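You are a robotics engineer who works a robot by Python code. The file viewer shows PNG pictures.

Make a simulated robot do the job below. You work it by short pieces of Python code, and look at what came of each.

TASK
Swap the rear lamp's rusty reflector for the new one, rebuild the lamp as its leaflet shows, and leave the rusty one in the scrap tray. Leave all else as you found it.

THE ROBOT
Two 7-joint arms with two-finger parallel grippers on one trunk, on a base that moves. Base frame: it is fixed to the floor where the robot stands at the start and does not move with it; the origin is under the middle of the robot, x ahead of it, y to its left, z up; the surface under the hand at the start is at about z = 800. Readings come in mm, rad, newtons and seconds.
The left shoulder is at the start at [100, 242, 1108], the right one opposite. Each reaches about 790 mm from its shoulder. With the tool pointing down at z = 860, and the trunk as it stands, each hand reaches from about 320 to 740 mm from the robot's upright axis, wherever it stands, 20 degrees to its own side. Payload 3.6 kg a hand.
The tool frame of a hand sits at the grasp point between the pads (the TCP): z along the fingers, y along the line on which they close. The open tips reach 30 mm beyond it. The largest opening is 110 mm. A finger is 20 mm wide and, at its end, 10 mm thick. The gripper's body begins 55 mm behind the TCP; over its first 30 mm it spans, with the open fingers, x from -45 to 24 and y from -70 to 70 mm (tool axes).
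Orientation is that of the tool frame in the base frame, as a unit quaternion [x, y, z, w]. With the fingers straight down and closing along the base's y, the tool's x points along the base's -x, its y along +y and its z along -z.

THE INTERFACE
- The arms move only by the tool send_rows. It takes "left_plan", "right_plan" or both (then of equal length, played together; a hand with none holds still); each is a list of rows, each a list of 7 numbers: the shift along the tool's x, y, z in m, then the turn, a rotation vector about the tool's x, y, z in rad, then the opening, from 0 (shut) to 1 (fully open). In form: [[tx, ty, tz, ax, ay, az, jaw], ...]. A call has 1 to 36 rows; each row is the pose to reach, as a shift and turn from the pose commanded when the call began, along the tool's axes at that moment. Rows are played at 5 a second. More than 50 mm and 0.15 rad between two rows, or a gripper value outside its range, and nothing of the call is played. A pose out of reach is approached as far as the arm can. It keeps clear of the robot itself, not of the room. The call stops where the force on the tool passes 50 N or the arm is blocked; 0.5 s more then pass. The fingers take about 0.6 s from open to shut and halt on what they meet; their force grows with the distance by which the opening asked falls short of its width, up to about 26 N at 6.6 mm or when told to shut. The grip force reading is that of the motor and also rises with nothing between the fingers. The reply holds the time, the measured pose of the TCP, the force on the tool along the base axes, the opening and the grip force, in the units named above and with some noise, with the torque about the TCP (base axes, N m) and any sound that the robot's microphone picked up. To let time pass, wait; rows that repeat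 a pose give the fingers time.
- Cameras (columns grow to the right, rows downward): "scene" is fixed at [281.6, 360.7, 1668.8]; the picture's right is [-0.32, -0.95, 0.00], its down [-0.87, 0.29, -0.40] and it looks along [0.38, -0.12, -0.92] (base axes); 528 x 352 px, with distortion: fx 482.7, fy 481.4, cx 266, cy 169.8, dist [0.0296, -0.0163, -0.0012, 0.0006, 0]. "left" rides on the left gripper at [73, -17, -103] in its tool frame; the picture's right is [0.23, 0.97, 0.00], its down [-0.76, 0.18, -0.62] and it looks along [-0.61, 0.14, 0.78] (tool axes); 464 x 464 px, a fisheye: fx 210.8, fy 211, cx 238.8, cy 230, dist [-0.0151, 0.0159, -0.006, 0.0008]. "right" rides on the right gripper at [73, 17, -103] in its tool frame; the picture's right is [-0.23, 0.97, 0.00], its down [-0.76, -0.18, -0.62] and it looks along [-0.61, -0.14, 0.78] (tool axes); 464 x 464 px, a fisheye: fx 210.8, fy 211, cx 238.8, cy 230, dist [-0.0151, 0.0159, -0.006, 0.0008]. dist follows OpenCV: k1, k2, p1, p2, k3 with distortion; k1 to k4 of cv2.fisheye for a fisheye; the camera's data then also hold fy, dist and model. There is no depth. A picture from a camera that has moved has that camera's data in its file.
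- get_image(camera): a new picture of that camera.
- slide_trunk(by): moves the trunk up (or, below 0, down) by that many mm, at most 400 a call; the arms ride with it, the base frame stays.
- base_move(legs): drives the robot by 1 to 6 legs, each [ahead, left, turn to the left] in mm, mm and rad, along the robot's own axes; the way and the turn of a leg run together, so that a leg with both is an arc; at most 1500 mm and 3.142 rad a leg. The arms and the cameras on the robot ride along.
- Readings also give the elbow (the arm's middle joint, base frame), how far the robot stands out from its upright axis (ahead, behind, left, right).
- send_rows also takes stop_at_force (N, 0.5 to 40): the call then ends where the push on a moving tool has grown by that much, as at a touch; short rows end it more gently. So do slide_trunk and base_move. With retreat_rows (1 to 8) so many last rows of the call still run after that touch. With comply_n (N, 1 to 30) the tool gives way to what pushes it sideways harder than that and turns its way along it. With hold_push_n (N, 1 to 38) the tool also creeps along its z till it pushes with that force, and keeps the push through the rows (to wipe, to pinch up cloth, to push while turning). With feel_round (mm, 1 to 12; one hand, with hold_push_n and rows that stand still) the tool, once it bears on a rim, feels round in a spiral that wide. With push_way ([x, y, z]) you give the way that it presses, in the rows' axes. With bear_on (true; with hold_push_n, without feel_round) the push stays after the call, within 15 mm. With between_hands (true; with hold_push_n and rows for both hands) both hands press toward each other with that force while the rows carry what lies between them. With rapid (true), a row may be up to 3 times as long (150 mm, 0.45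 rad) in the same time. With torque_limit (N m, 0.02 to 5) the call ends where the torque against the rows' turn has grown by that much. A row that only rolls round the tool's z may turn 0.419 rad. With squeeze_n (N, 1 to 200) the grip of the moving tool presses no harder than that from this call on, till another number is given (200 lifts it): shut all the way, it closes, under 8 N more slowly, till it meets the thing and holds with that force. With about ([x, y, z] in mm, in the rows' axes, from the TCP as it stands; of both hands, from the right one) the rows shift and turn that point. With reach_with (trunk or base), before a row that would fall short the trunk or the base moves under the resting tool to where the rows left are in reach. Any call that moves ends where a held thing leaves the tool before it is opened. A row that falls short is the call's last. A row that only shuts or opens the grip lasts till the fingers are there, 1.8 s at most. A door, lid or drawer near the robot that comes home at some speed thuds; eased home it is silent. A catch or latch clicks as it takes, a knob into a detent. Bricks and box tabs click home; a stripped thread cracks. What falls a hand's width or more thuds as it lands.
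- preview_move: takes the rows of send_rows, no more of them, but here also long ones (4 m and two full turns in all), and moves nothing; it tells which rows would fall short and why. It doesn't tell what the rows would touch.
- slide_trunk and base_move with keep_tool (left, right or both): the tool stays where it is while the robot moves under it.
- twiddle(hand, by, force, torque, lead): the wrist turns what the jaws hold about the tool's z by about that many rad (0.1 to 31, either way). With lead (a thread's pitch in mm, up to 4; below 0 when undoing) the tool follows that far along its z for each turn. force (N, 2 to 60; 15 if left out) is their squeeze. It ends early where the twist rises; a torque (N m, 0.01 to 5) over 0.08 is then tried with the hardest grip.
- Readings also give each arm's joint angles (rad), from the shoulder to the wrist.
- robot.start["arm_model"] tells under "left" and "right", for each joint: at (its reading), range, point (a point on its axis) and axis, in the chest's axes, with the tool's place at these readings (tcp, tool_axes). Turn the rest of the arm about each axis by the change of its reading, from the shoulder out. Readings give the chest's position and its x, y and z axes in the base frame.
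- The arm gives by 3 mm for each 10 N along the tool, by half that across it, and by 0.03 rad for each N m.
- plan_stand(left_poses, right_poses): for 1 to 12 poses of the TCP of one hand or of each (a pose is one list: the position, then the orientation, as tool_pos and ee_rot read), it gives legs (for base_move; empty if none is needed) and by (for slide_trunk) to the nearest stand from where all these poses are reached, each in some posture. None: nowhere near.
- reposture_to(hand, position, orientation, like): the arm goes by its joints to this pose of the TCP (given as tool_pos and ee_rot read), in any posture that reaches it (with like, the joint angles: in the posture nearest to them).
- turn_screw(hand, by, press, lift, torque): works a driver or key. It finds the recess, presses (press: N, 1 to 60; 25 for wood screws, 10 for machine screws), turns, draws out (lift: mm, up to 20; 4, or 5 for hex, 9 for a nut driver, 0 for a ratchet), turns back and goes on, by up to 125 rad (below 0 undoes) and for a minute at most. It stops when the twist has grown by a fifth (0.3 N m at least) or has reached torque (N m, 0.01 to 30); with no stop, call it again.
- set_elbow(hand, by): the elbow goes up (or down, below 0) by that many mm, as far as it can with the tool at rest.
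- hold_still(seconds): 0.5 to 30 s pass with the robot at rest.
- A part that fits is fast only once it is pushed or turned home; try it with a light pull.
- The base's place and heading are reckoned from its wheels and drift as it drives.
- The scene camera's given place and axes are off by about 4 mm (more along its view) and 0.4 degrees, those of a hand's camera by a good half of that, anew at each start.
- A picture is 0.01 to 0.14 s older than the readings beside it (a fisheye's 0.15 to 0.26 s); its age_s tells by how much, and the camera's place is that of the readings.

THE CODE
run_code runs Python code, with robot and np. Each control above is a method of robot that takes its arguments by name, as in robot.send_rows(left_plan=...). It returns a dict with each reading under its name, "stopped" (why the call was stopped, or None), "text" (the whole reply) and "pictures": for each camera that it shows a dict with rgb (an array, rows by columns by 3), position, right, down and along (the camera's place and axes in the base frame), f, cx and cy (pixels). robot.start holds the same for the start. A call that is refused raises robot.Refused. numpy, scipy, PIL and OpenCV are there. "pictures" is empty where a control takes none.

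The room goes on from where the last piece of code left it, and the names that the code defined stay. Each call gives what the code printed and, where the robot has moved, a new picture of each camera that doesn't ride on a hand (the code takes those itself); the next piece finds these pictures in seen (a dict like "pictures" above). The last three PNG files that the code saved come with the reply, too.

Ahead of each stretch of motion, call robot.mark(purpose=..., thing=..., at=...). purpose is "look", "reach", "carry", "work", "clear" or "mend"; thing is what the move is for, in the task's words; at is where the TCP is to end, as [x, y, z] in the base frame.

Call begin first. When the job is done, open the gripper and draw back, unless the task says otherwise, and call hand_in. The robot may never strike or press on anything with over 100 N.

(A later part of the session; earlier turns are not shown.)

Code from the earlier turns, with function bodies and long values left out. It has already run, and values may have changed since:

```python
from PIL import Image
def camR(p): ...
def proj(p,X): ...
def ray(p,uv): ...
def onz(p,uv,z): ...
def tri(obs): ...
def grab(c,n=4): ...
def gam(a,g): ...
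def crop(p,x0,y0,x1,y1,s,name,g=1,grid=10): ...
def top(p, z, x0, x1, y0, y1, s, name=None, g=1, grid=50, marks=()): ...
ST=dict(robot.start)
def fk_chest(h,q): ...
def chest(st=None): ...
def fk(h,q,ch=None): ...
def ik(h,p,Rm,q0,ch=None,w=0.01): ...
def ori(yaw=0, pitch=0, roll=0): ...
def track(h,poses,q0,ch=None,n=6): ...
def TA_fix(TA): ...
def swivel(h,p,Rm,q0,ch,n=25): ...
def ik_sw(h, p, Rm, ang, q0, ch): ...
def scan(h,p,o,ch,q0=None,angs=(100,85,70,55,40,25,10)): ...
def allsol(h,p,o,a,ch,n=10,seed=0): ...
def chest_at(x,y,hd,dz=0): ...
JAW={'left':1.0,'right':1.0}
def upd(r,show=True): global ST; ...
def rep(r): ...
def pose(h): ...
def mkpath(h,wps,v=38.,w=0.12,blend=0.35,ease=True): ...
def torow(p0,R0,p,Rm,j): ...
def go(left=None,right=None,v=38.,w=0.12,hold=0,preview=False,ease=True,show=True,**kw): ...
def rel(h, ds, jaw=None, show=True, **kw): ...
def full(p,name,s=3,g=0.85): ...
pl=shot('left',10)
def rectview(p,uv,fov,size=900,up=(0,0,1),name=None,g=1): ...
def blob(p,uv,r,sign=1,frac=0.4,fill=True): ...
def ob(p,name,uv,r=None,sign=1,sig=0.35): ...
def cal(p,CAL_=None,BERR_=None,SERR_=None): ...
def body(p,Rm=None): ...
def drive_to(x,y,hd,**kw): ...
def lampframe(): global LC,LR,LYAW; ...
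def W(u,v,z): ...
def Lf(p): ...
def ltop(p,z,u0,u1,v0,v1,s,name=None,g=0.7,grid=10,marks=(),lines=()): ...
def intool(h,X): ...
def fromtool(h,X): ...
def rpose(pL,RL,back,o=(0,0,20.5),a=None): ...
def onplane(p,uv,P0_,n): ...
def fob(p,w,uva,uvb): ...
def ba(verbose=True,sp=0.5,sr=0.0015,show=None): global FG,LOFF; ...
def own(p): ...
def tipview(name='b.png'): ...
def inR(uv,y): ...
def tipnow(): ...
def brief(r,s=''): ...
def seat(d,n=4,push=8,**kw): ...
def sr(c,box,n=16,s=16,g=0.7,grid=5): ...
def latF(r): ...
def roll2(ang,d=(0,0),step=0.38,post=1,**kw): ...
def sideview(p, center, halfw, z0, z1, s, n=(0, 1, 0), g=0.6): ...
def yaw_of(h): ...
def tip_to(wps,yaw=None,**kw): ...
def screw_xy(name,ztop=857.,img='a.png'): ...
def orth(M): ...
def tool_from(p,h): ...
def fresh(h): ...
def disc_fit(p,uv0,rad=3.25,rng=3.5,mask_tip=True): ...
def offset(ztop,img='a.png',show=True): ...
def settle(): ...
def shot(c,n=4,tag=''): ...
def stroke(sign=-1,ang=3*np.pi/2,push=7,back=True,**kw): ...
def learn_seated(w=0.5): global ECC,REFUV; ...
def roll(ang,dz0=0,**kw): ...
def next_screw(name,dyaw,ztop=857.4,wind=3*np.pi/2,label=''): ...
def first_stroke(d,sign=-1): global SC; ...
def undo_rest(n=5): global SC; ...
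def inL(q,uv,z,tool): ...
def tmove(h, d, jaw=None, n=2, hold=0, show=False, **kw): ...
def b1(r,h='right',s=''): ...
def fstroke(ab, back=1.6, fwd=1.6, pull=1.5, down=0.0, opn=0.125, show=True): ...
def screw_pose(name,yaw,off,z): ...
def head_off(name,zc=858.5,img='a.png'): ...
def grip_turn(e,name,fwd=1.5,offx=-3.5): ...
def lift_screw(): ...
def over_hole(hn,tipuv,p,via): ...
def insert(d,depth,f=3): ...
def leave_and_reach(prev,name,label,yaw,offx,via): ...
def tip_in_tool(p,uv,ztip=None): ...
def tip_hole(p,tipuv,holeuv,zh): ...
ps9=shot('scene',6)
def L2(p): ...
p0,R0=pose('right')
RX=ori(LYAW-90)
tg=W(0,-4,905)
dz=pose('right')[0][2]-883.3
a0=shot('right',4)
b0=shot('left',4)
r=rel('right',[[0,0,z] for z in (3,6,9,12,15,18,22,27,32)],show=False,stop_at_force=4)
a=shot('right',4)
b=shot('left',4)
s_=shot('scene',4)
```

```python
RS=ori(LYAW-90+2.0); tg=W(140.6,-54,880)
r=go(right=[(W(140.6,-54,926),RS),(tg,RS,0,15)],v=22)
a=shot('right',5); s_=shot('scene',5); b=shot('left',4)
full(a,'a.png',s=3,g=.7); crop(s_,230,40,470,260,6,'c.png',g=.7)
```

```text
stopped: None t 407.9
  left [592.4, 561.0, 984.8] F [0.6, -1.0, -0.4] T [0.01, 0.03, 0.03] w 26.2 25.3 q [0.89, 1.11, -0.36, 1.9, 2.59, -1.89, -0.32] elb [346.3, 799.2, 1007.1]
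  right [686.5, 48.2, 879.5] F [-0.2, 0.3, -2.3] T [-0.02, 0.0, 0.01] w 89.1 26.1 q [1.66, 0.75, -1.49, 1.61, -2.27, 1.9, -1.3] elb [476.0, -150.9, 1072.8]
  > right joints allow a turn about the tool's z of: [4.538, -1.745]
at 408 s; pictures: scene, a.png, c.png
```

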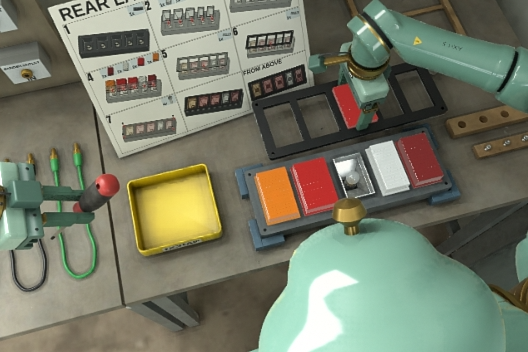

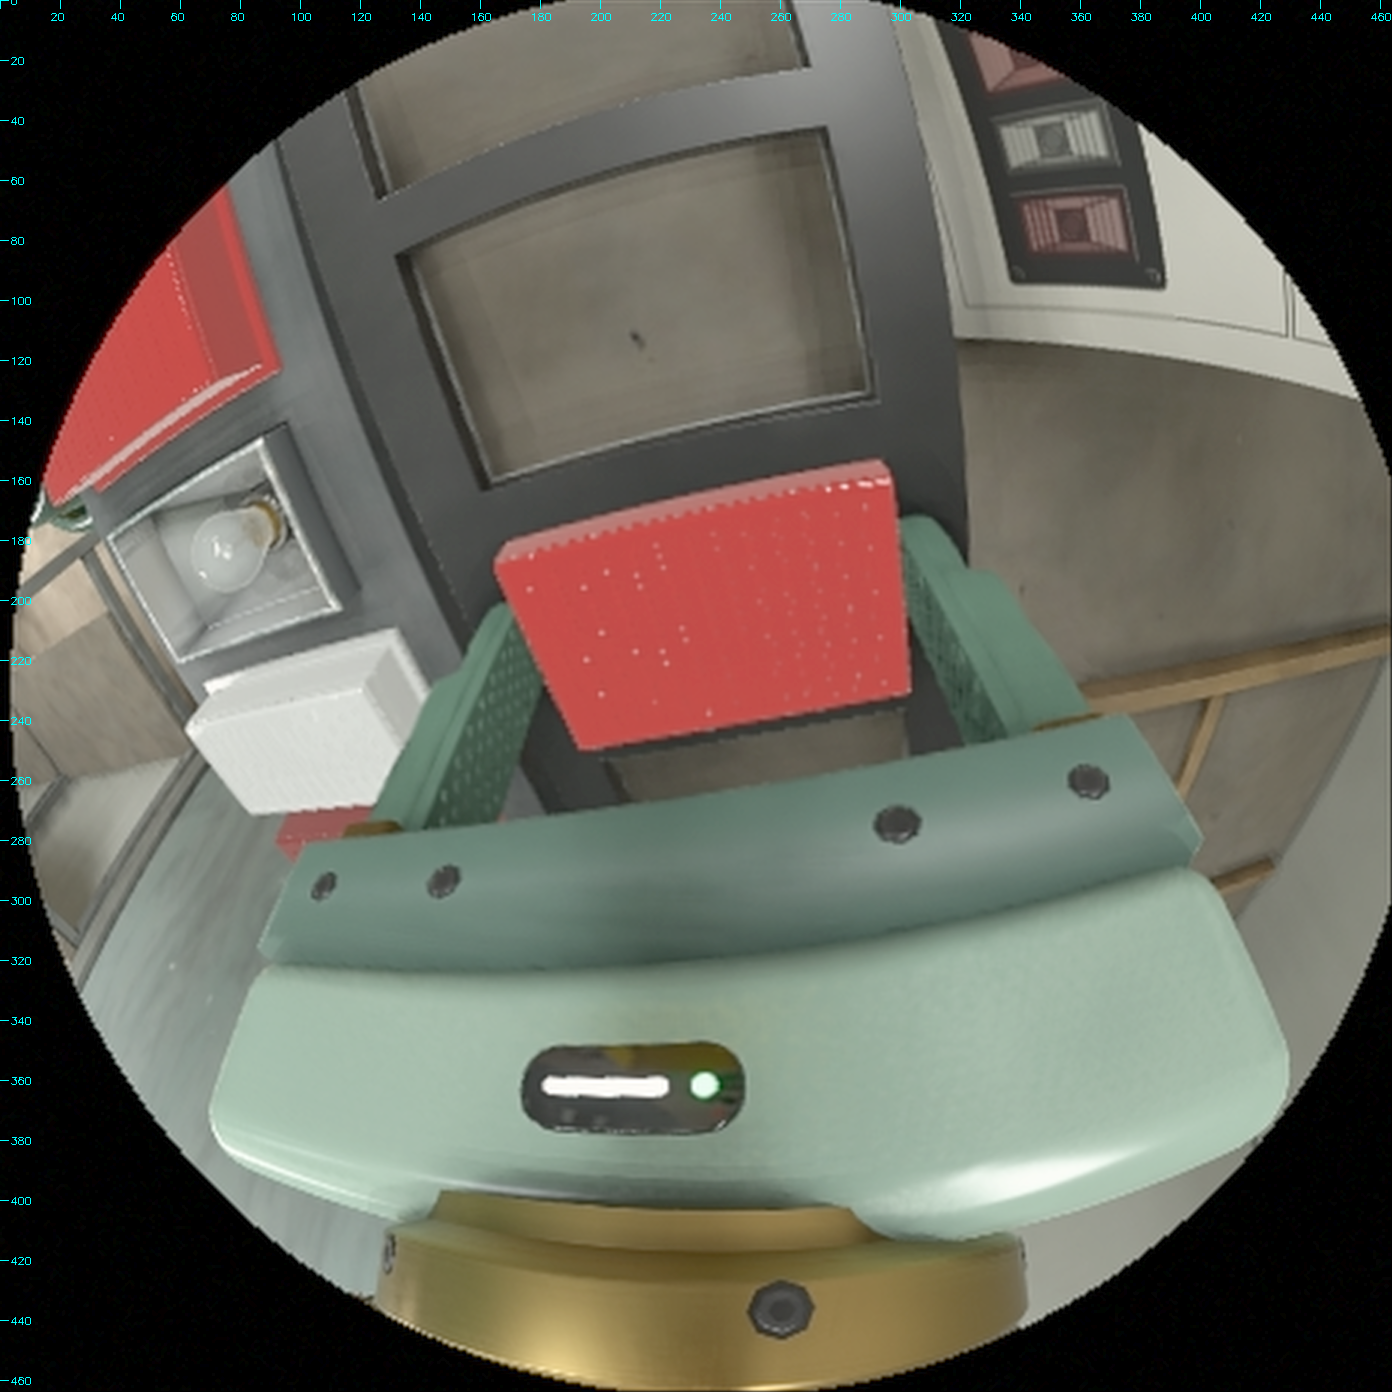

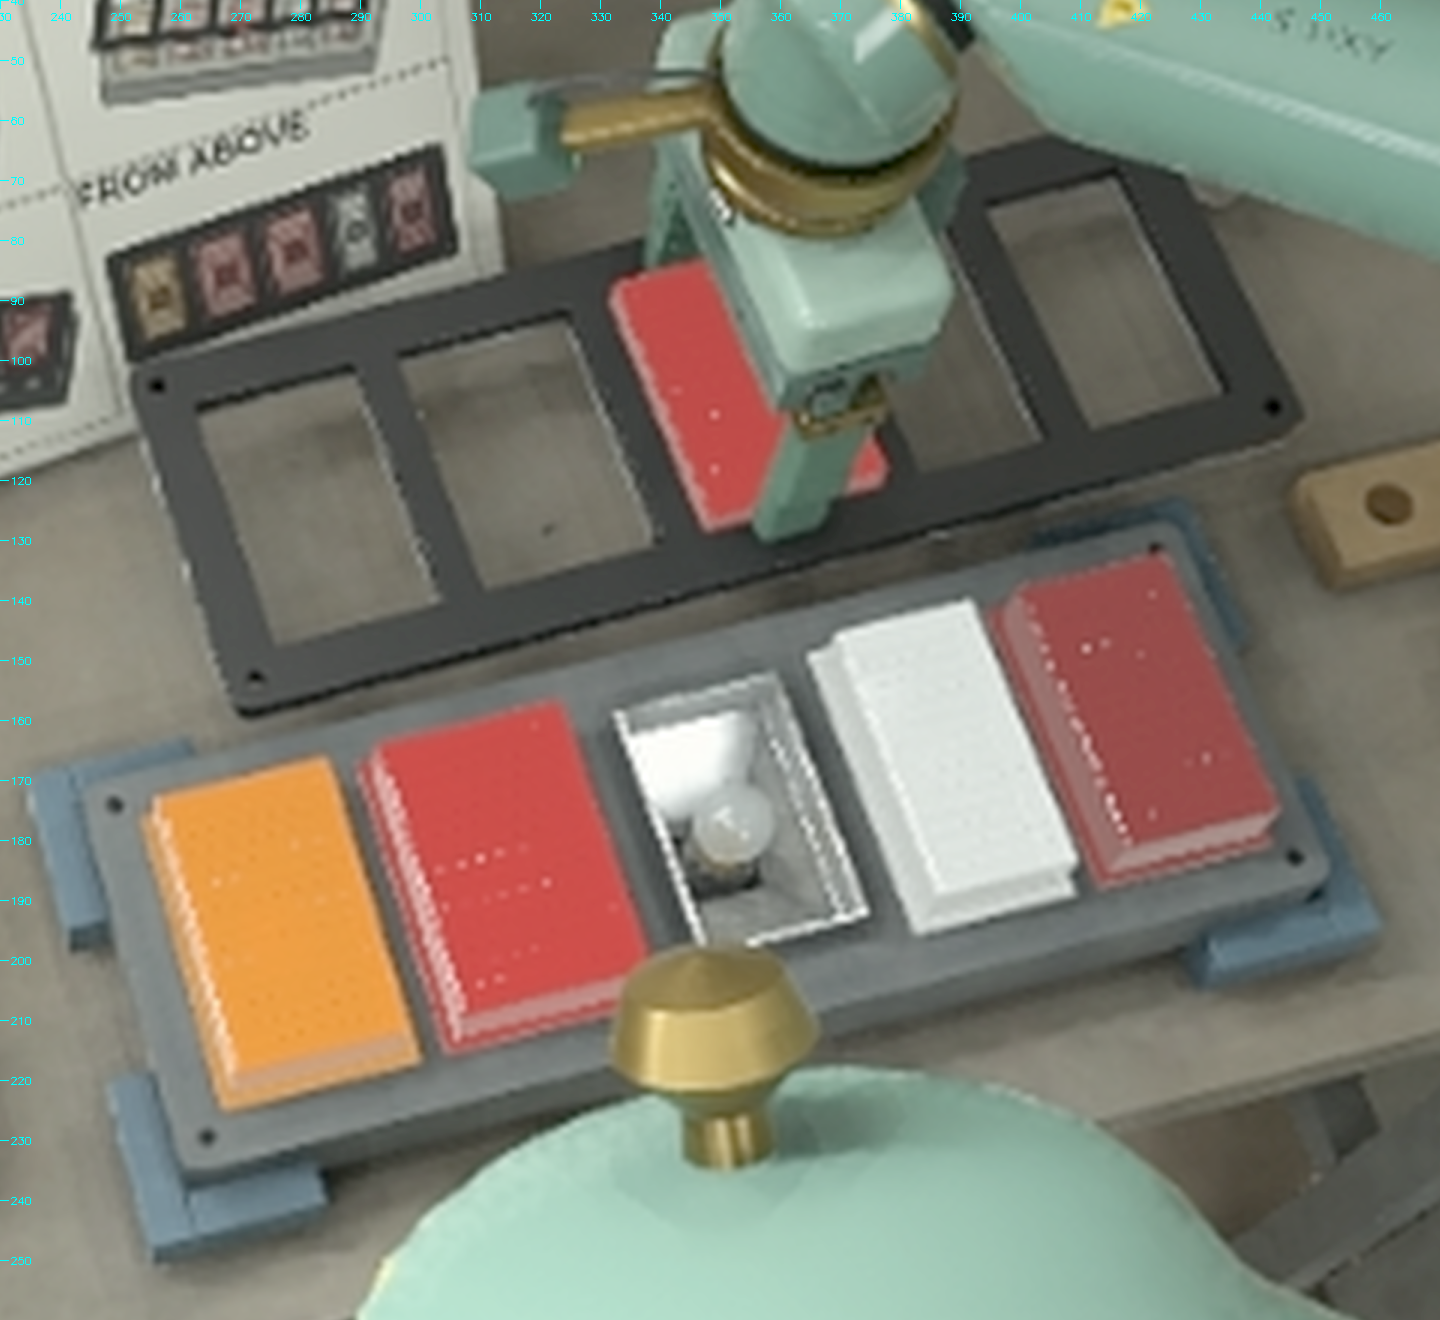

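```python
q=cal(s_)
for nm,uv in [('FL',(256.2,104.1)),('NL',(272.6,152.7)),('NR',(442.2,107.7))]:
    uv=blob(s_,uv,3,-1); print(nm,Lf(onz(q,uv,846)).round(1))
for nm,uv in [('FL',(249.2,174)),('NL',(264.5,229.6)),('NR',(445.8,182.8)),('FR',(422.4,131.3))]:
    uv=blob(s_,uv,3,-1); print('housing',nm,Lf(onz(q,uv,839)).round(1))
ltop(a,846,40,240,-140,70,5,'a.png')
```

```text
FL [193.7 123.3 846. ]
NL [ 83.8 120.  846. ]
NR [  92.2 -225.3  846. ]
housing FL [ 55.6 172.8 839. ]
housing NL [-54.7 172.7 839. ]
housing NR [ -54.  -172.6  839. ]
housing FR [  56.7 -172.4  839. ]
at 408 s; pictures: a.png
```

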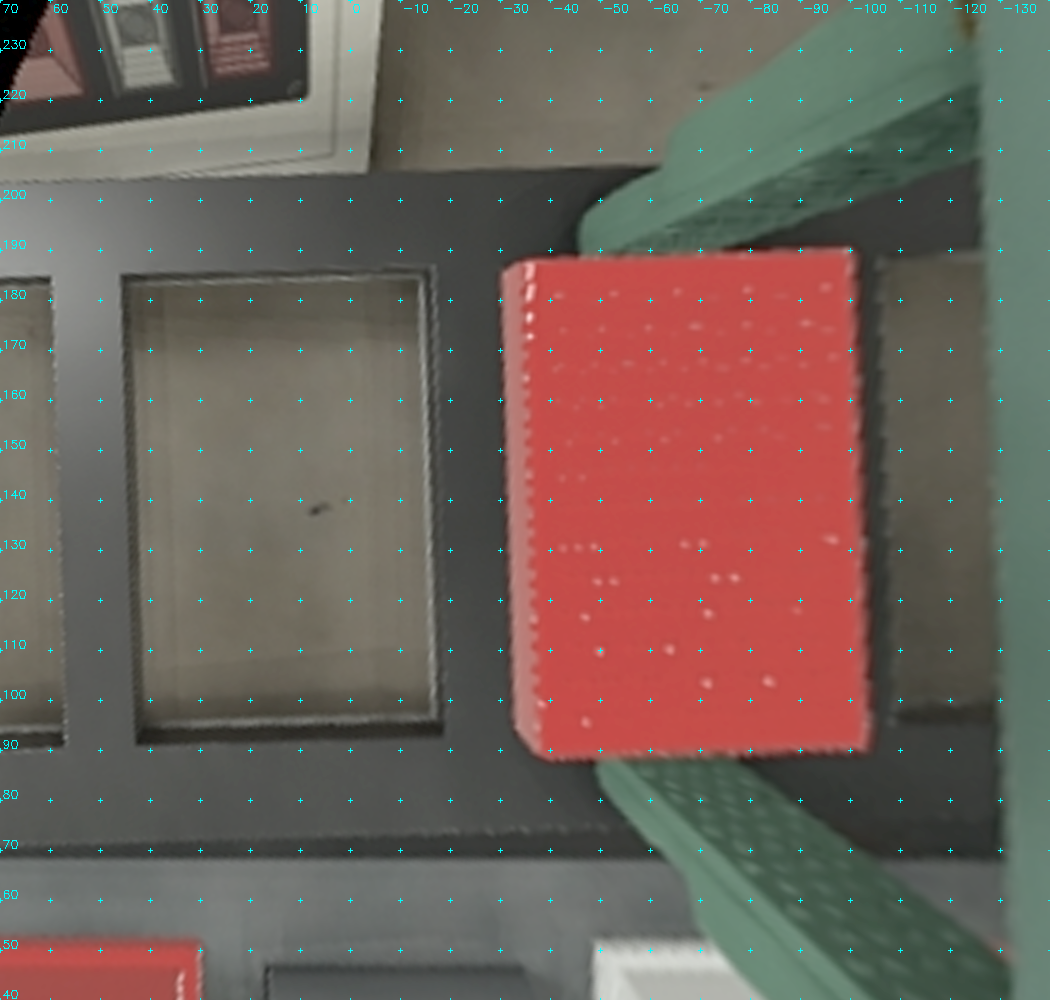

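```python
p0,R0=pose('right'); dv=LR@np.array([-1.2,2.5,0])
def rowsT(h,seq,jaw=None):
    # seq of (base shift, yaw change in deg)
    p0,R0=pose(h); j=JAW[h] if jaw is None else jaw
    return [[*(R0.T@np.array(d,float)/1000).tolist(),*(R0.T@np.array([0,0,np.radians(y)])).tolist(),j] for d,y in seq]
r=upd(robot.send_rows(right_plan=rowsT('right',[(dv+[0,0,z],0.7) for z in (-1,-6,-12,-18,-24,-29,-33,-36,-38)]),stop_at_force=2.5),False); b1(r)
a=shot('right',5); s_=shot('scene',5); print(ST['right_contact_force'],ST['right_ft_torque'],pose('right')[0])
full(a,'a.png',s=2,g=.7); crop(s_,230,40,470,260,6,'c.png',g=.7)
```

```text
stopped in row 5 (right hand): the force on the tool changed by as much as was asked; the commanded pose now lies on the row's line, as far along as the tool got t 410.1 [685.8, 48.8, 863.6] F [-0.3, -0.1, -2.3] T [-0.12, 0.05, -0.02] w 89.1 26.2 ["stopped in row 5 (right hand): the force on the tool changed by as much as was asked; the commanded pose now lies on the row's line, as far along as the tool got"]
[0.7, 0.6, -2.6] [-0.05, 0.03, 0.05] [685.02  49.62 863.4 ]
at 411 s; pictures: scene, a.png, c.png
```

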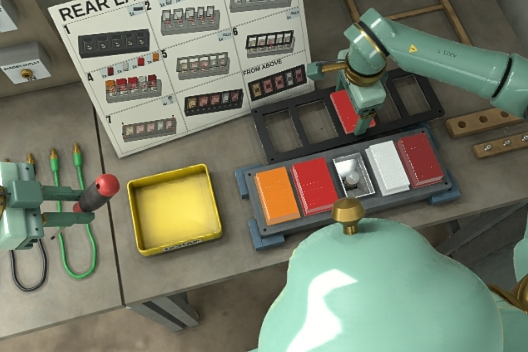

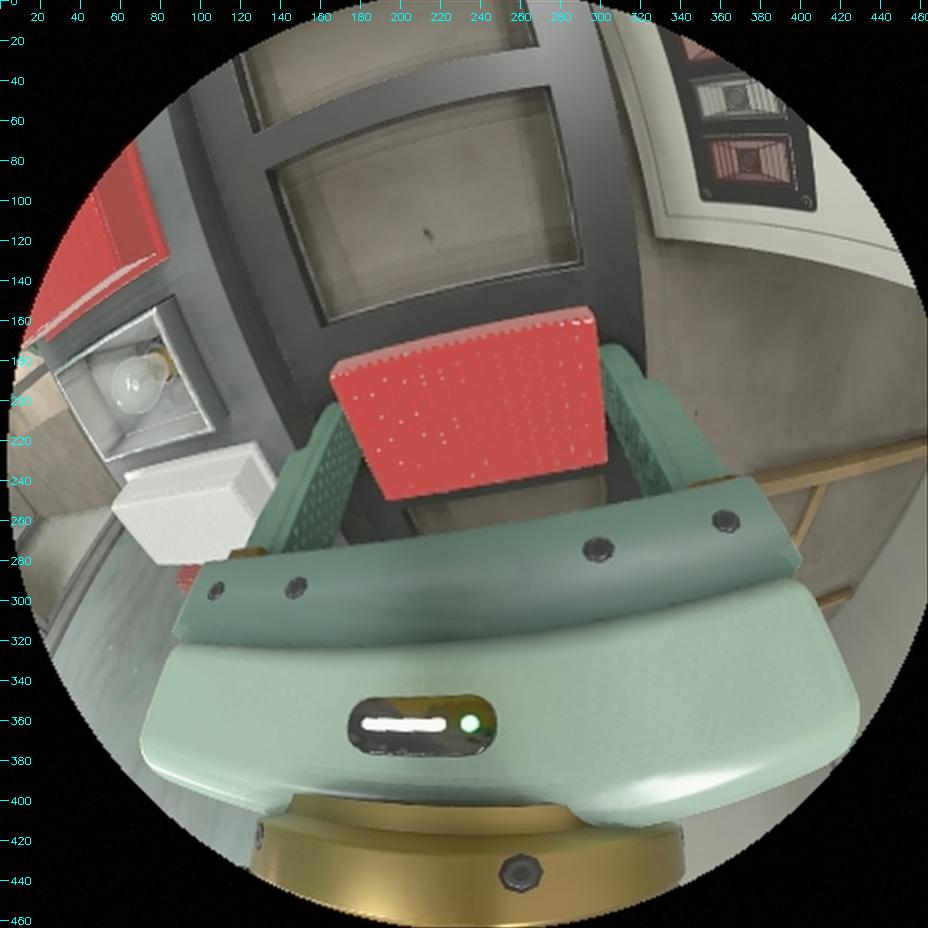

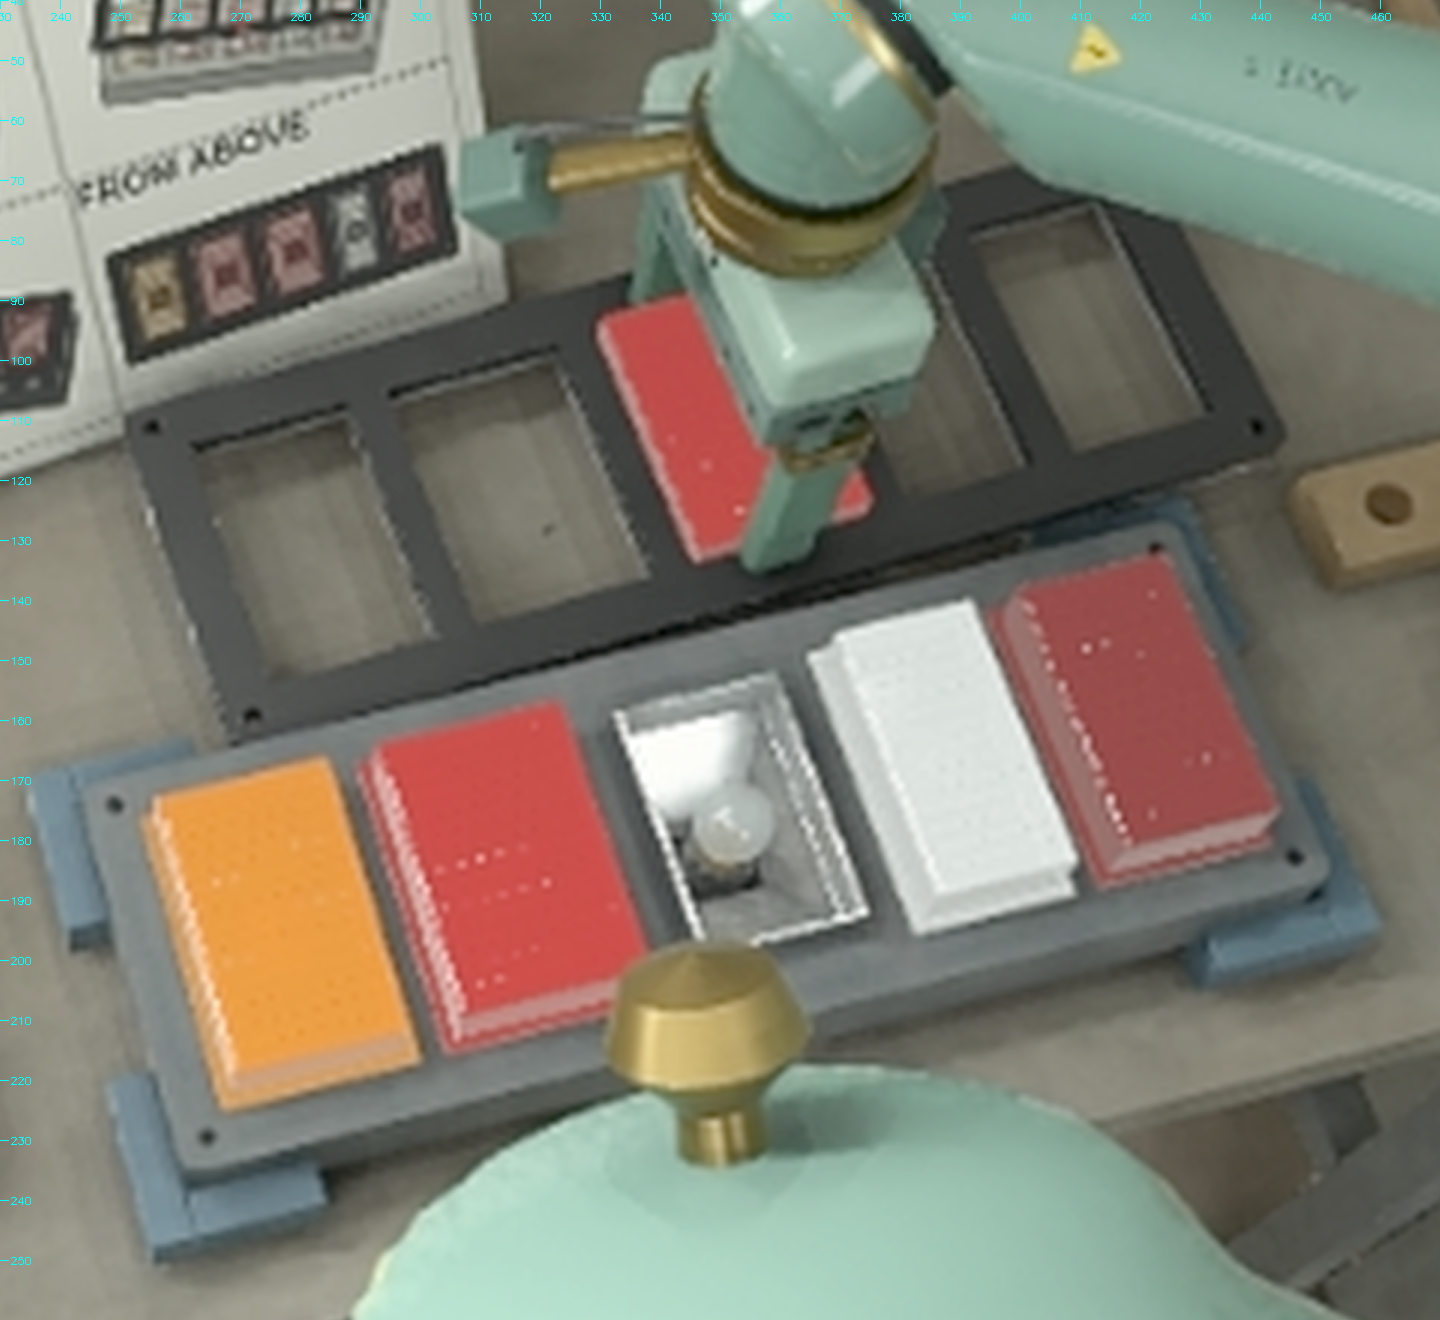

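```python
q=cal(s_); H={}
for nm,uv in [('FL',(255.3,111)),('NL',(272.1,159.2)),('NR',(439.6,111))]:
    uv=blob(s_,uv,3,-1); H[nm]=Lf(onz(q,uv,830)); print(nm,H[nm].round(1))
ltop(pl,822,40,120,-220,-100,8,'a.png'); ltop(ps9,822,40,120,-220,-100,8,'b.png')
ltop(a,830,40,240,-140,70,5,'c.png')
```

```text
FL [187.9 126.8 830. ]
NL [ 78.1 122.3 830. ]
NR [  93.8 -226.3  830. ]
at 411 s; pictures: a.png, b.png, c.png
```

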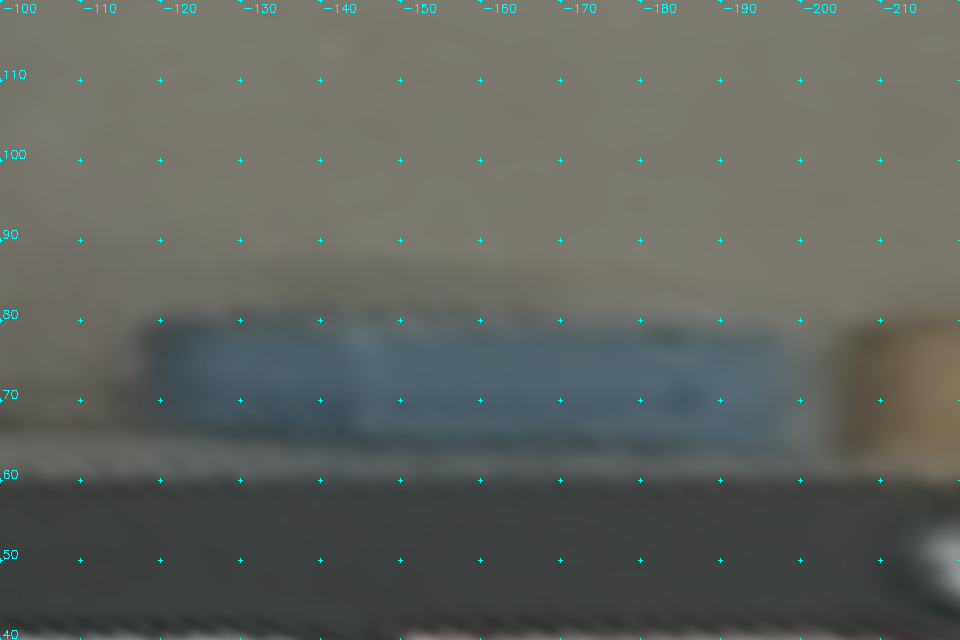

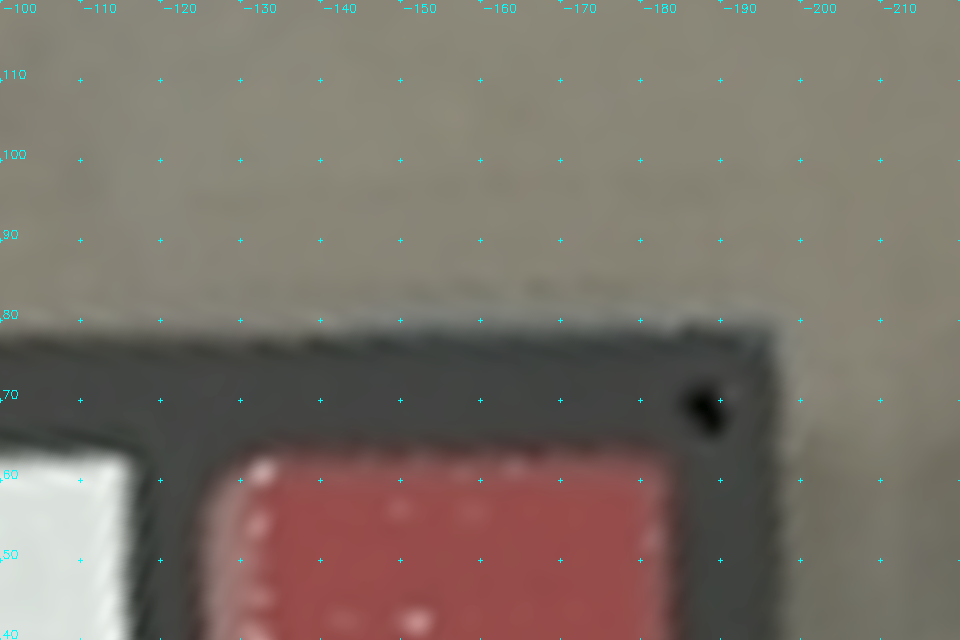

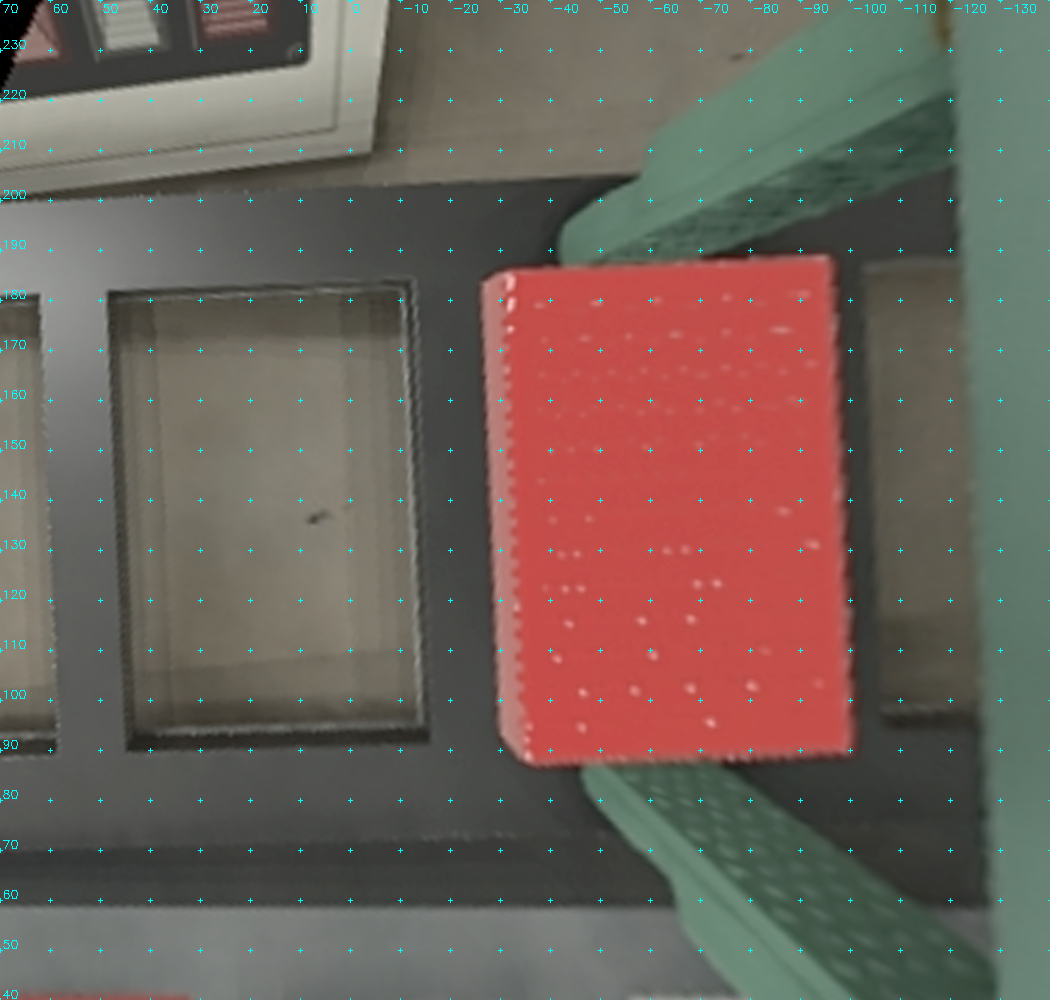

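```python
import inspect
print(pose('right'), JAW)
```

```text
(array([685.02,  49.62, 863.4 ]), array([[ 0.02064094,  0.99978067, -0.0035455 ],
       [ 0.99977784, -0.02062548,  0.00434326],
       [ 0.00426918, -0.00363436, -0.99998428]])) {'left': 0.0, 'right': 0.0}
at 411 s; pictures: none, as the robot has not moved
```

```python
ps=shot('scene'); pr=shot('right'); pl=shot('left')
full(ps,'s.png',s=3); full(pr,'r.png',s=2); 
ltop(ps,820,-120,280,-350,350,2,'t.png',grid=50)
print(ST)
```

```text
0.0\nleft_tool_pos: [474.2, 335.5, 993.0]\nleft_ee_rot: [0.0, 1.0, 0.0, 0.0]\nleft_contact_force: [0.1, 0.0, 0.6]\nleft_ft_torque: [0.03, 0.02, 0.0]\nleft_gripper_width: 110.0\nleft_gripper_force: 0.0\nleft_joint angles: [1.726, 1.129, -1.232, 1.918, 2.498, -2.328, 1.653]\nleft_elbow: [259.4, 514.0, 1104.4]\nright_tool_pos: [453.4, -10.8, 980.8]\nright_ee_rot: [0.001, 1.0, 0.0, 0.0]\nright_contact_force: [0.4, 0.0, 0.1]\nright_ft_torque: [-0.01, -0.02, 0.0]\nright_gripper_width: 110.0\nright_gripper_force: 0.0\nright_joint angles: [2.018, 0.265, -1.62, 1.766, -1.953, 1.868, -2.244]\nright_elbow: [403.0, -295.4, 1174.5]\ntrunk travel left (down, up): [-225.0, 538.0]\nrobot x, y, heading: [-0.7, -0.9, -0.001]\nstands out: [527.0, 276.0, 584.0, 348.0]\nchest position: [80.6, -0.5, 1111.3]\nchest axes: [[0.9747, 0.0, -0.2234], [0.0, 1.0, -0.0002], [0.2234, 0.0002, 0.9747]]', 'time_s': 410.6, 'left_tool_pos': [591.3, 561.61, 984.28], 'left_ee_rot': [0.6539943517005565, 0.6534233775636464, -0.26910009181909417, 0.2700266990133388], 'left_contact_force': [0.5, 0.2, 0.2], 'left_ft_torque': [-0.01, -0.01, -0.02], 'left_gripper_width': 26.2, 'left_gripper_force': 26.2, 'left_joint angles': [0.892, 1.112, -0.36, 1.897, 2.594, -1.895, -0.311], 'left_elbow': [348.8, 795.9, 1003.0], 'right_tool_pos':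 [685.02, 49.62, 863.4], 'right_ee_rot': [0.7143617275334226, 0.6997710079354523, 0.0002532614277178555, -0.002791871614938836], 'right_contact_force': [0.7, 0.6, -2.6], 'right_ft_torque': [-0.05, 0.03, 0.05], 'right_gripper_width': 89.1, 'right_gripper_force': 25.5, 'right_joint angles': [1.618, 0.747, -1.47, 1.618, -2.304, 1.888, -1.293], 'right_elbow': [476.3, -150.7, 1062.6], 'trunk travel left (down, up)': [-222.0, 541.0], 'robot x, y, heading': [128.4, 279.5, -0.002], 'stands out': [615.0, 295.0, 593.0, 501.0], 'chest position': [214.3, 282.5, 1108.1], 'chest axes': [[0.9739, -0.0026, -0.2269], [0.0026, 1.0, 0.0], [0.2269, -0.0006, 0.9739]], 'pictures': {'scene': {'position': array([ 281.6,  360.7, 1668.8]), 'right': array([-0.3155, -0.9489,  0.    ]), 'down': array([-0.8712,  0.2896, -0.3964]), 'along': array([ 0.3761, -0.125 , -0.9181]), 'f': 482.7, 'cx': 266.0, 'cy': 169.8, 'fy': 481.4, 'dist': array([ 0.0296, -0.0163, -0.0012,  0.0006,  0.    ]), 'model': 'radial', 'age_s': 0.017, 'rgb': array([[[123, 127, 116],
        [ 89,  93,  82],
        [ 80,  83,  72],
        ...,
        [ 84,  89,  78],
        [ 84,  89,  78],
        [ 84,  88,  78]],

       [[123, 127, 117],
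        [ 92,  95,  85],
        [ 82,  84,  74],
        ...,
        [ 84,  88,  79],
        [ 84,  88,  78],
        [ 83,  88,  78]],

       [[127, 131, 122],
        [ 97, 100,  91],
        [ 80,  83,  73],
        ...,
        [ 83,  87,  79],
        [ 84,  88,  79],
        [ 85,  89,  80]],

       ...,

       [[154, 145, 120],
        [154, 145, 120],
        [155, 145, 120],
        ...,
        [ 65,  76,  68],
        [ 64,  75,  68],
        [ 65,  76,  69]],

       [[156, 147, 121],
        [156, 146, 122],
        [157, 146, 121],
        ...,
        [ 64,  76,  68],
        [ 65,  76,  69],
        [ 65,  76,  69]],

       [[155, 146, 120],
        [157, 146, 122],
        [156, 145, 121],
        ...,
        [ 66,  76,  69],
        [ 65,  76,  70],
        [ 65,  75,  69]]], shape=(352, 528, 3), dtype=uint8)}, 'right': {'position': array([ 379.9,    6.4, 1084.6]), 'right': array([ 2.265e-01,  9.740e-01, -9.000e-04]), 'down': array([ 0.7617, -0.1766,  0.6234]), 'along': array([ 0.6071, -0.1419, -0.7819]), 'f': 210.8, 'cx': 238.8, 'cy': 230.0, 'fy': 211.0, 'dist': array([-0.0151,  0.0159, -0.006 ,  0.0008]), 'model': 'fisheye', 'age_s': 0.231, 'rgb': array([[[0, 1, 0],
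        [1, 2, 1],
        [0, 1, 1],
        ...,
        [1, 0, 1],
        [1, 0, 2],
        [1, 2, 2]],

       [[0, 0, 0],
        [0, 0, 0],
        [0, 1, 0],
        ...,
        [0, 0, 0],
        [0, 0, 0],
        [0, 0, 0]],

       [[0, 0, 0],
        [0, 1, 0],
        [0, 1, 0],
        ...,
        [0, 0, 0],
        [0, 0, 0],
        [1, 0, 0]],

       ...,

       [[0, 0, 0],
        [2, 1, 0],
        [1, 0, 0],
        ...,
        [0, 0, 0],
        [0, 0, 0],
        [1, 0, 1]],

       [[1, 0, 0],
        [1, 1, 0],
        [1, 0, 0],
        ...,
        [0, 0, 0],
        [0, 0, 0],
        [1, 0, 1]],

       [[0, 0, 0],
        [1, 0, 1],
        [0, 0, 1],
        ...,
        [1, 1, 0],
        [0, 0, 0],
        [0, 0, 0]]], shape=(464, 464, 3), dtype=uint8)}, 'left': {'position': array([ 400.7,  317.9, 1096.3]), 'right': array([-2.277e-01,  9.738e-01, -8.000e-04]), 'down': array([0.762 , 0.1787, 0.6224]), 'along': array([ 0.6063,  0.1412, -0.7826]), 'f': 210.8, 'cx': 238.8, 'cy': 230.0, 'fy': 211.0, 'dist': array([-0.0151,  0.0159, -0.006 ,  0.0008]), 'model': 'fisheye', 'age_s': 0.216, 'rgb': array([[[1, 1, 0],
        [1, 0, 0],
        [0, 0, 0],
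        ...,
        [0, 0, 0],
        [0, 0, 0],
        [0, 0, 0]],

       [[0, 0, 0],
        [0, 0, 0],
        [0, 0, 0],
        ...,
        [0, 0, 0],
        [0, 0, 0],
        [1, 1, 1]],

       [[0, 0, 0],
        [0, 0, 0],
        [0, 0, 0],
        ...,
        [1, 0, 1],
        [2, 0, 1],
        [1, 0, 0]],

       ...,

       [[0, 0, 0],
        [0, 0, 1],
        [0, 0, 0],
        ...,
        [0, 0, 0],
        [0, 0, 0],
        [0, 0, 1]],

       [[0, 1, 0],
        [0, 0, 0],
        [0, 0, 1],
        ...,
        [0, 0, 0],
        [0, 0, 0],
        [1, 1, 1]],

       [[1, 1, 0],
        [1, 0, 1],
        [0, 0, 1],
        ...,
        [0, 1, 1],
        [0, 0, 0],
        [0, 0, 0]]], shape=(464, 464, 3), dtype=uint8)}}, 'arm_model': {'left': {'at': [1.72526, 1.12993, -1.2329, 1.91847, 2.49669, -2.32757, 1.65283], 'range': [[-1.15192, 2.96706], [-0.40143, 2.56563], [-2.56563, 2.56563], [0.03491, 2.51327], [-2.86234, 2.86234], [-2.86234, 2.86234], [-3.00197, 3.00197]], 'point': [[19.3, 173.5, 0.2], [19.2, 241.5, 0.2], [58.7, 326.2, 6.4], [173.9, 512.0, 34.2], [248.7, 469.4, 78.3], [366.3, 334.9, 158.5], [378.6, 334.9, 104.8]], 'axis': [[0.0, -1.0, -0.0002], [-0.1545, -0.0002, 0.988], [-0.4216, -0.9043, -0.0661], [0.442, -0.1413, -0.8858], [-0.6007, 0.6868, -0.4093], [-0.9531, 0.0702, 0.2945], [-0.2236, 0.0, 0.9747]], 'slides': [False, False, False, False, False, False, False], 'tcp': [408.8, 334.9, -26.7], 'tool_axes': [[-0.9747, -0.0008, -0.2236], [-0.0008, 1.0, -0.0002], [0.2236, 0.0, -0.9747]]}, 'right': {'at': [2.01708, 0.26581, -1.61984, 1.7654, -1.95337, 1.86698, -2.24467], 'range': [[-1.15192, 2.96706], [-0.40143, 2.56563], [-2.56563, 2.56563], [0.03491, 2.51327], [-2.86234, 2.86234], [-2.86234, 2.86234], [-3.00197, 3.00197]], 'point':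 [[19.3, -173.9, 0.1], [19.3, -241.9, 0.1], [100.7, -266.5, 39.1], [298.2, -295.8, 132.2], [332.4, -206.0, 143.4], [349.0, -10.9, 140.9], [361.3, -10.9, 87.3]], 'axis': [[0.0, -1.0, -0.0002], [0.4322, 0.0002, -0.9018], [0.8701, -0.2628, 0.417], [-0.4201, 0.0472, 0.9063], [0.0847, 0.9963, -0.0126], [-0.5477, 0.5405, -0.6387], [0.2236, 0.0001, -0.9747]], 'slides': [False, False, False, False, False, False, False], 'tcp': [391.5, -10.9, -44.3], 'tool_axes': [[-0.9747, 0.0, -0.2236], [0.0, 1.0, 0.0001], [0.2236, 0.0001, -0.9747]]}}, "left joints allow a turn about the tool's z of": [3.316, -3.665], 'left_mean force': [0.27, 0.11, 0.5], 'right_mean force': [0.33, -0.04, -2.32], "right joints allow a turn about the tool's z of": [4.538, -1.745], 'turned': -8.43, 'stopped in row 3 (right hand)': "the force on the tool changed by as much as was asked; the commanded pose now lies on the row's line, as far along as the tool got", 'stopped in row 6 (right hand)': "the force on the tool changed by as much as was asked; the commanded pose now lies on the row's line, as far along as the tool got", 'stopped in row 5 (right hand)': "the force on the tool changed by as much as was asked; the commanded pose now lies on the row's line, as far along as the tool got"}
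at 411 s; pictures: s.png, r.png, t.png
```

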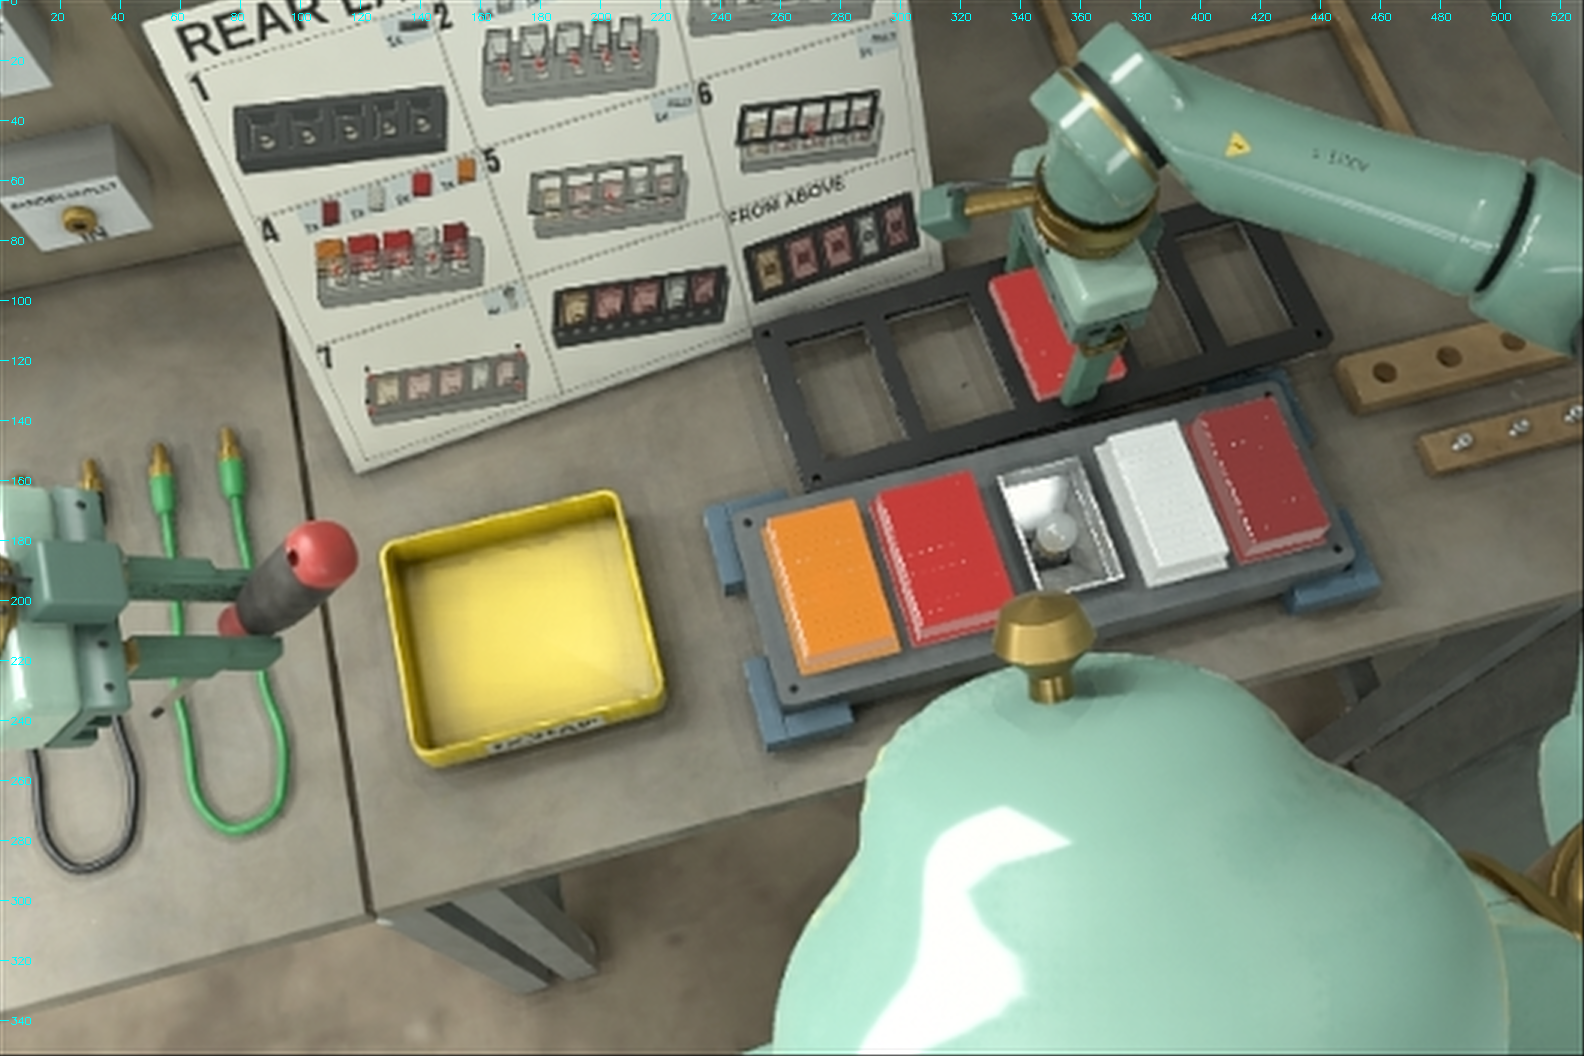

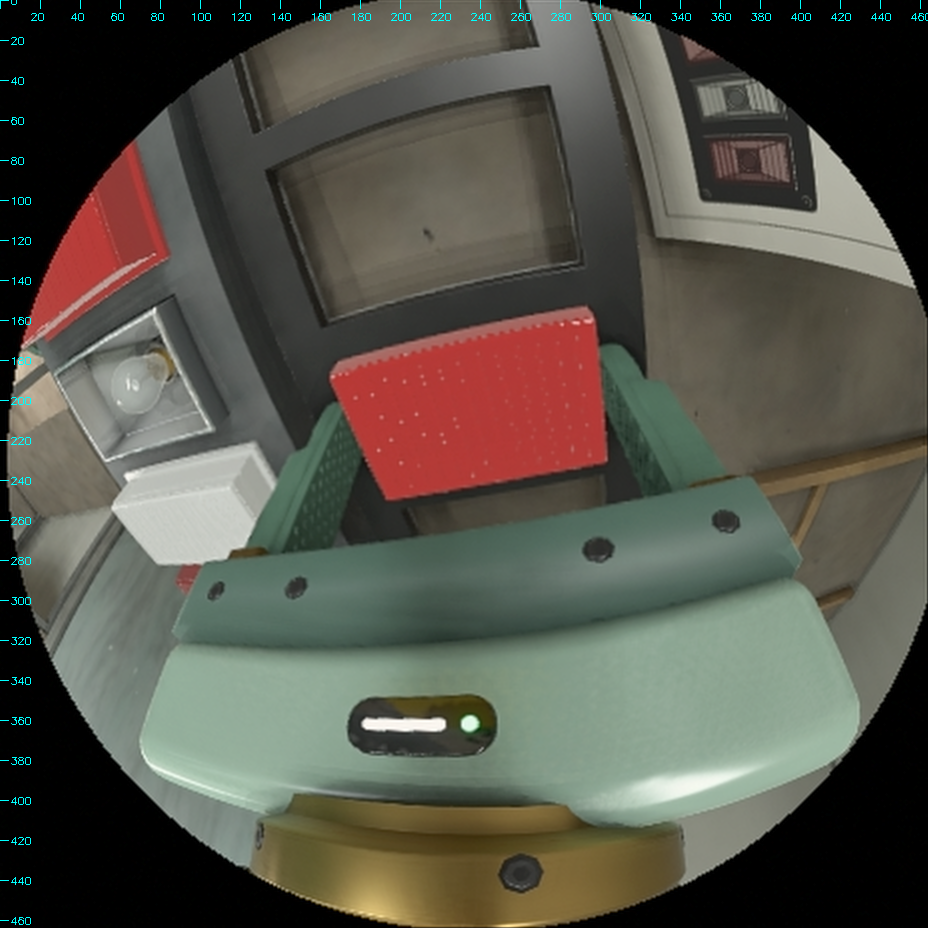

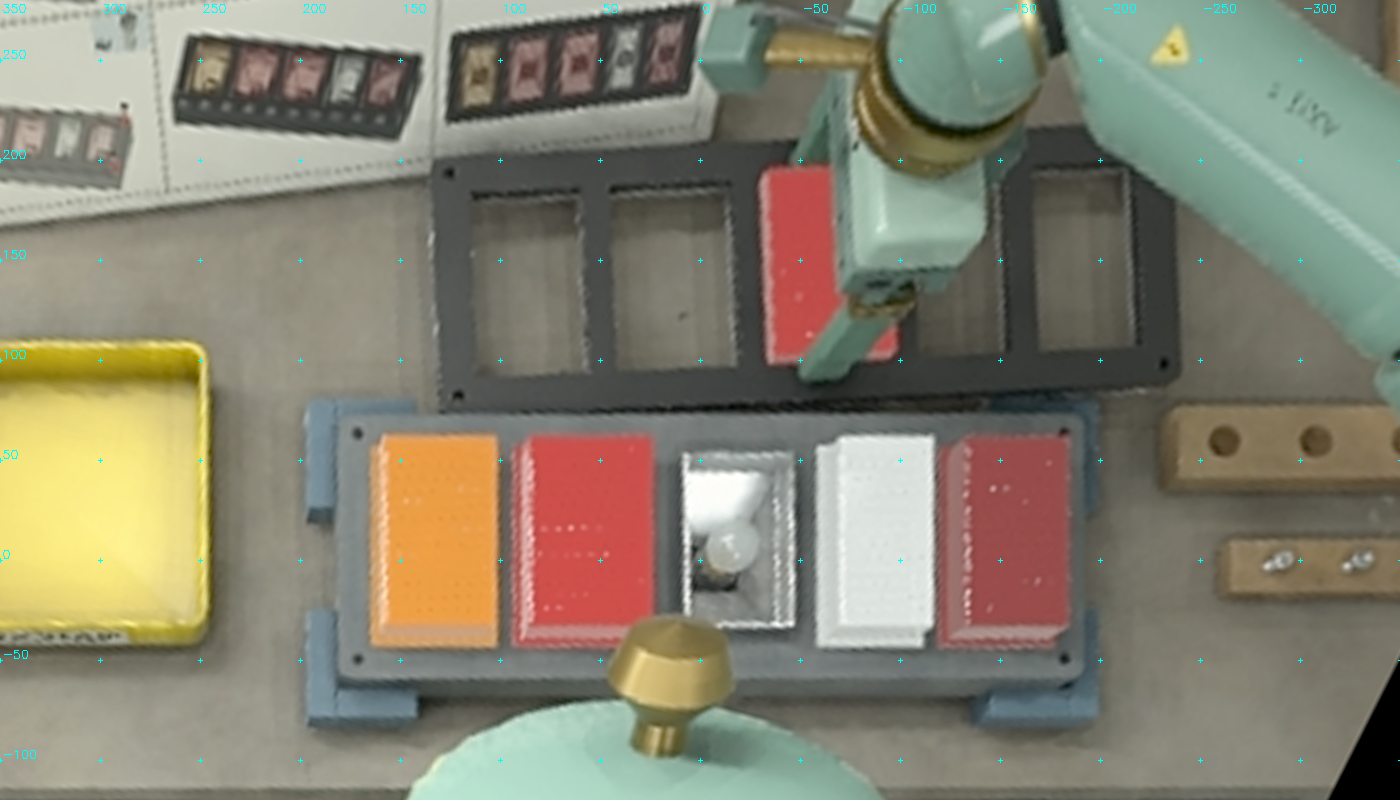

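```python
eu=LR[:,0]; ev=LR[:,1]; ez=np.array([0,0,1.])
p0,R0=pose('right')
robot.mark(purpose='carry',thing='middle red lens with gasket and bezel',at=(p0+4*eu-17*ez).round(1).tolist())
r=rel('right',[2*eu+1*ez,4.2*eu+0*ez],show=False)
r=rel('right',[-4*ez,-8*ez,-12*ez,-15*ez,-17*ez,-19*ez,-21*ez],stop_at_force=2.5)
print(r['stopped']); 
r=robot.hold_still(seconds=0.5); upd(r); print(r.get('right_mean force'))
ps=shot('scene'); pr=shot('right'); full(pr,'r.png',s=2); ltop(ps,808,-120,280,-350,350,2,'t.png',grid=50)
```

```text
stopped: stopped in row 7 (right hand): the force on the tool changed by as much as was asked; the commanded pose now lies on the row's line, as far along as the tool got t 414.1
  left [592.3, 561.0, 984.8] F [0.0, 0.6, 0.7] T [0.02, 0.01, 0.04] w 26.2 25.1 q [0.89, 1.11, -0.36, 1.9, 2.59, -1.9, -0.31] elb [348.8, 795.9, 1003.0]
  right [690.0, 49.5, 844.8] F [1.0, 0.9, -3.3] T [0.04, 0.01, -0.01] w 89.1 26.3 q [1.58, 0.73, -1.48, 1.59, -2.31, 1.84, -1.28] elb [477.3, -148.6, 1052.8]
  > right joints allow a turn about the tool's z of: [4.538, -1.745]
  > stopped in row 7 (right hand): the force on the tool changed by as much as was asked; the commanded pose now lies on the row's line, as far along as the tool got
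stopped in row 7 (right hand): the force on the tool changed by as much as was asked; the commanded pose now lies on the row's line, as far along as the tool got
stopped: None t 414.6
  left [592.3, 561.0, 984.8] F [-0.3, 0.7, 0.5] T [0.01, -0.02, -0.02] w 26.2 25.7 q [0.89, 1.11, -0.36, 1.9, 2.59, -1.9, -0.31] elb [348.8, 795.9, 1003.0]
  right [690.1, 49.6, 844.9] F [-0.4, -0.3, -3.5] T [-0.01, 0.01, -0.01] w 89.1 25.7 q [1.58, 0.73, -1.48, 1.59, -2.32, 1.84, -1.28] elb [476.9, -151.5, 1051.8]
[-0.34, 0.27, -2.96]
at 415 s; pictures: scene, r.png, t.png
```

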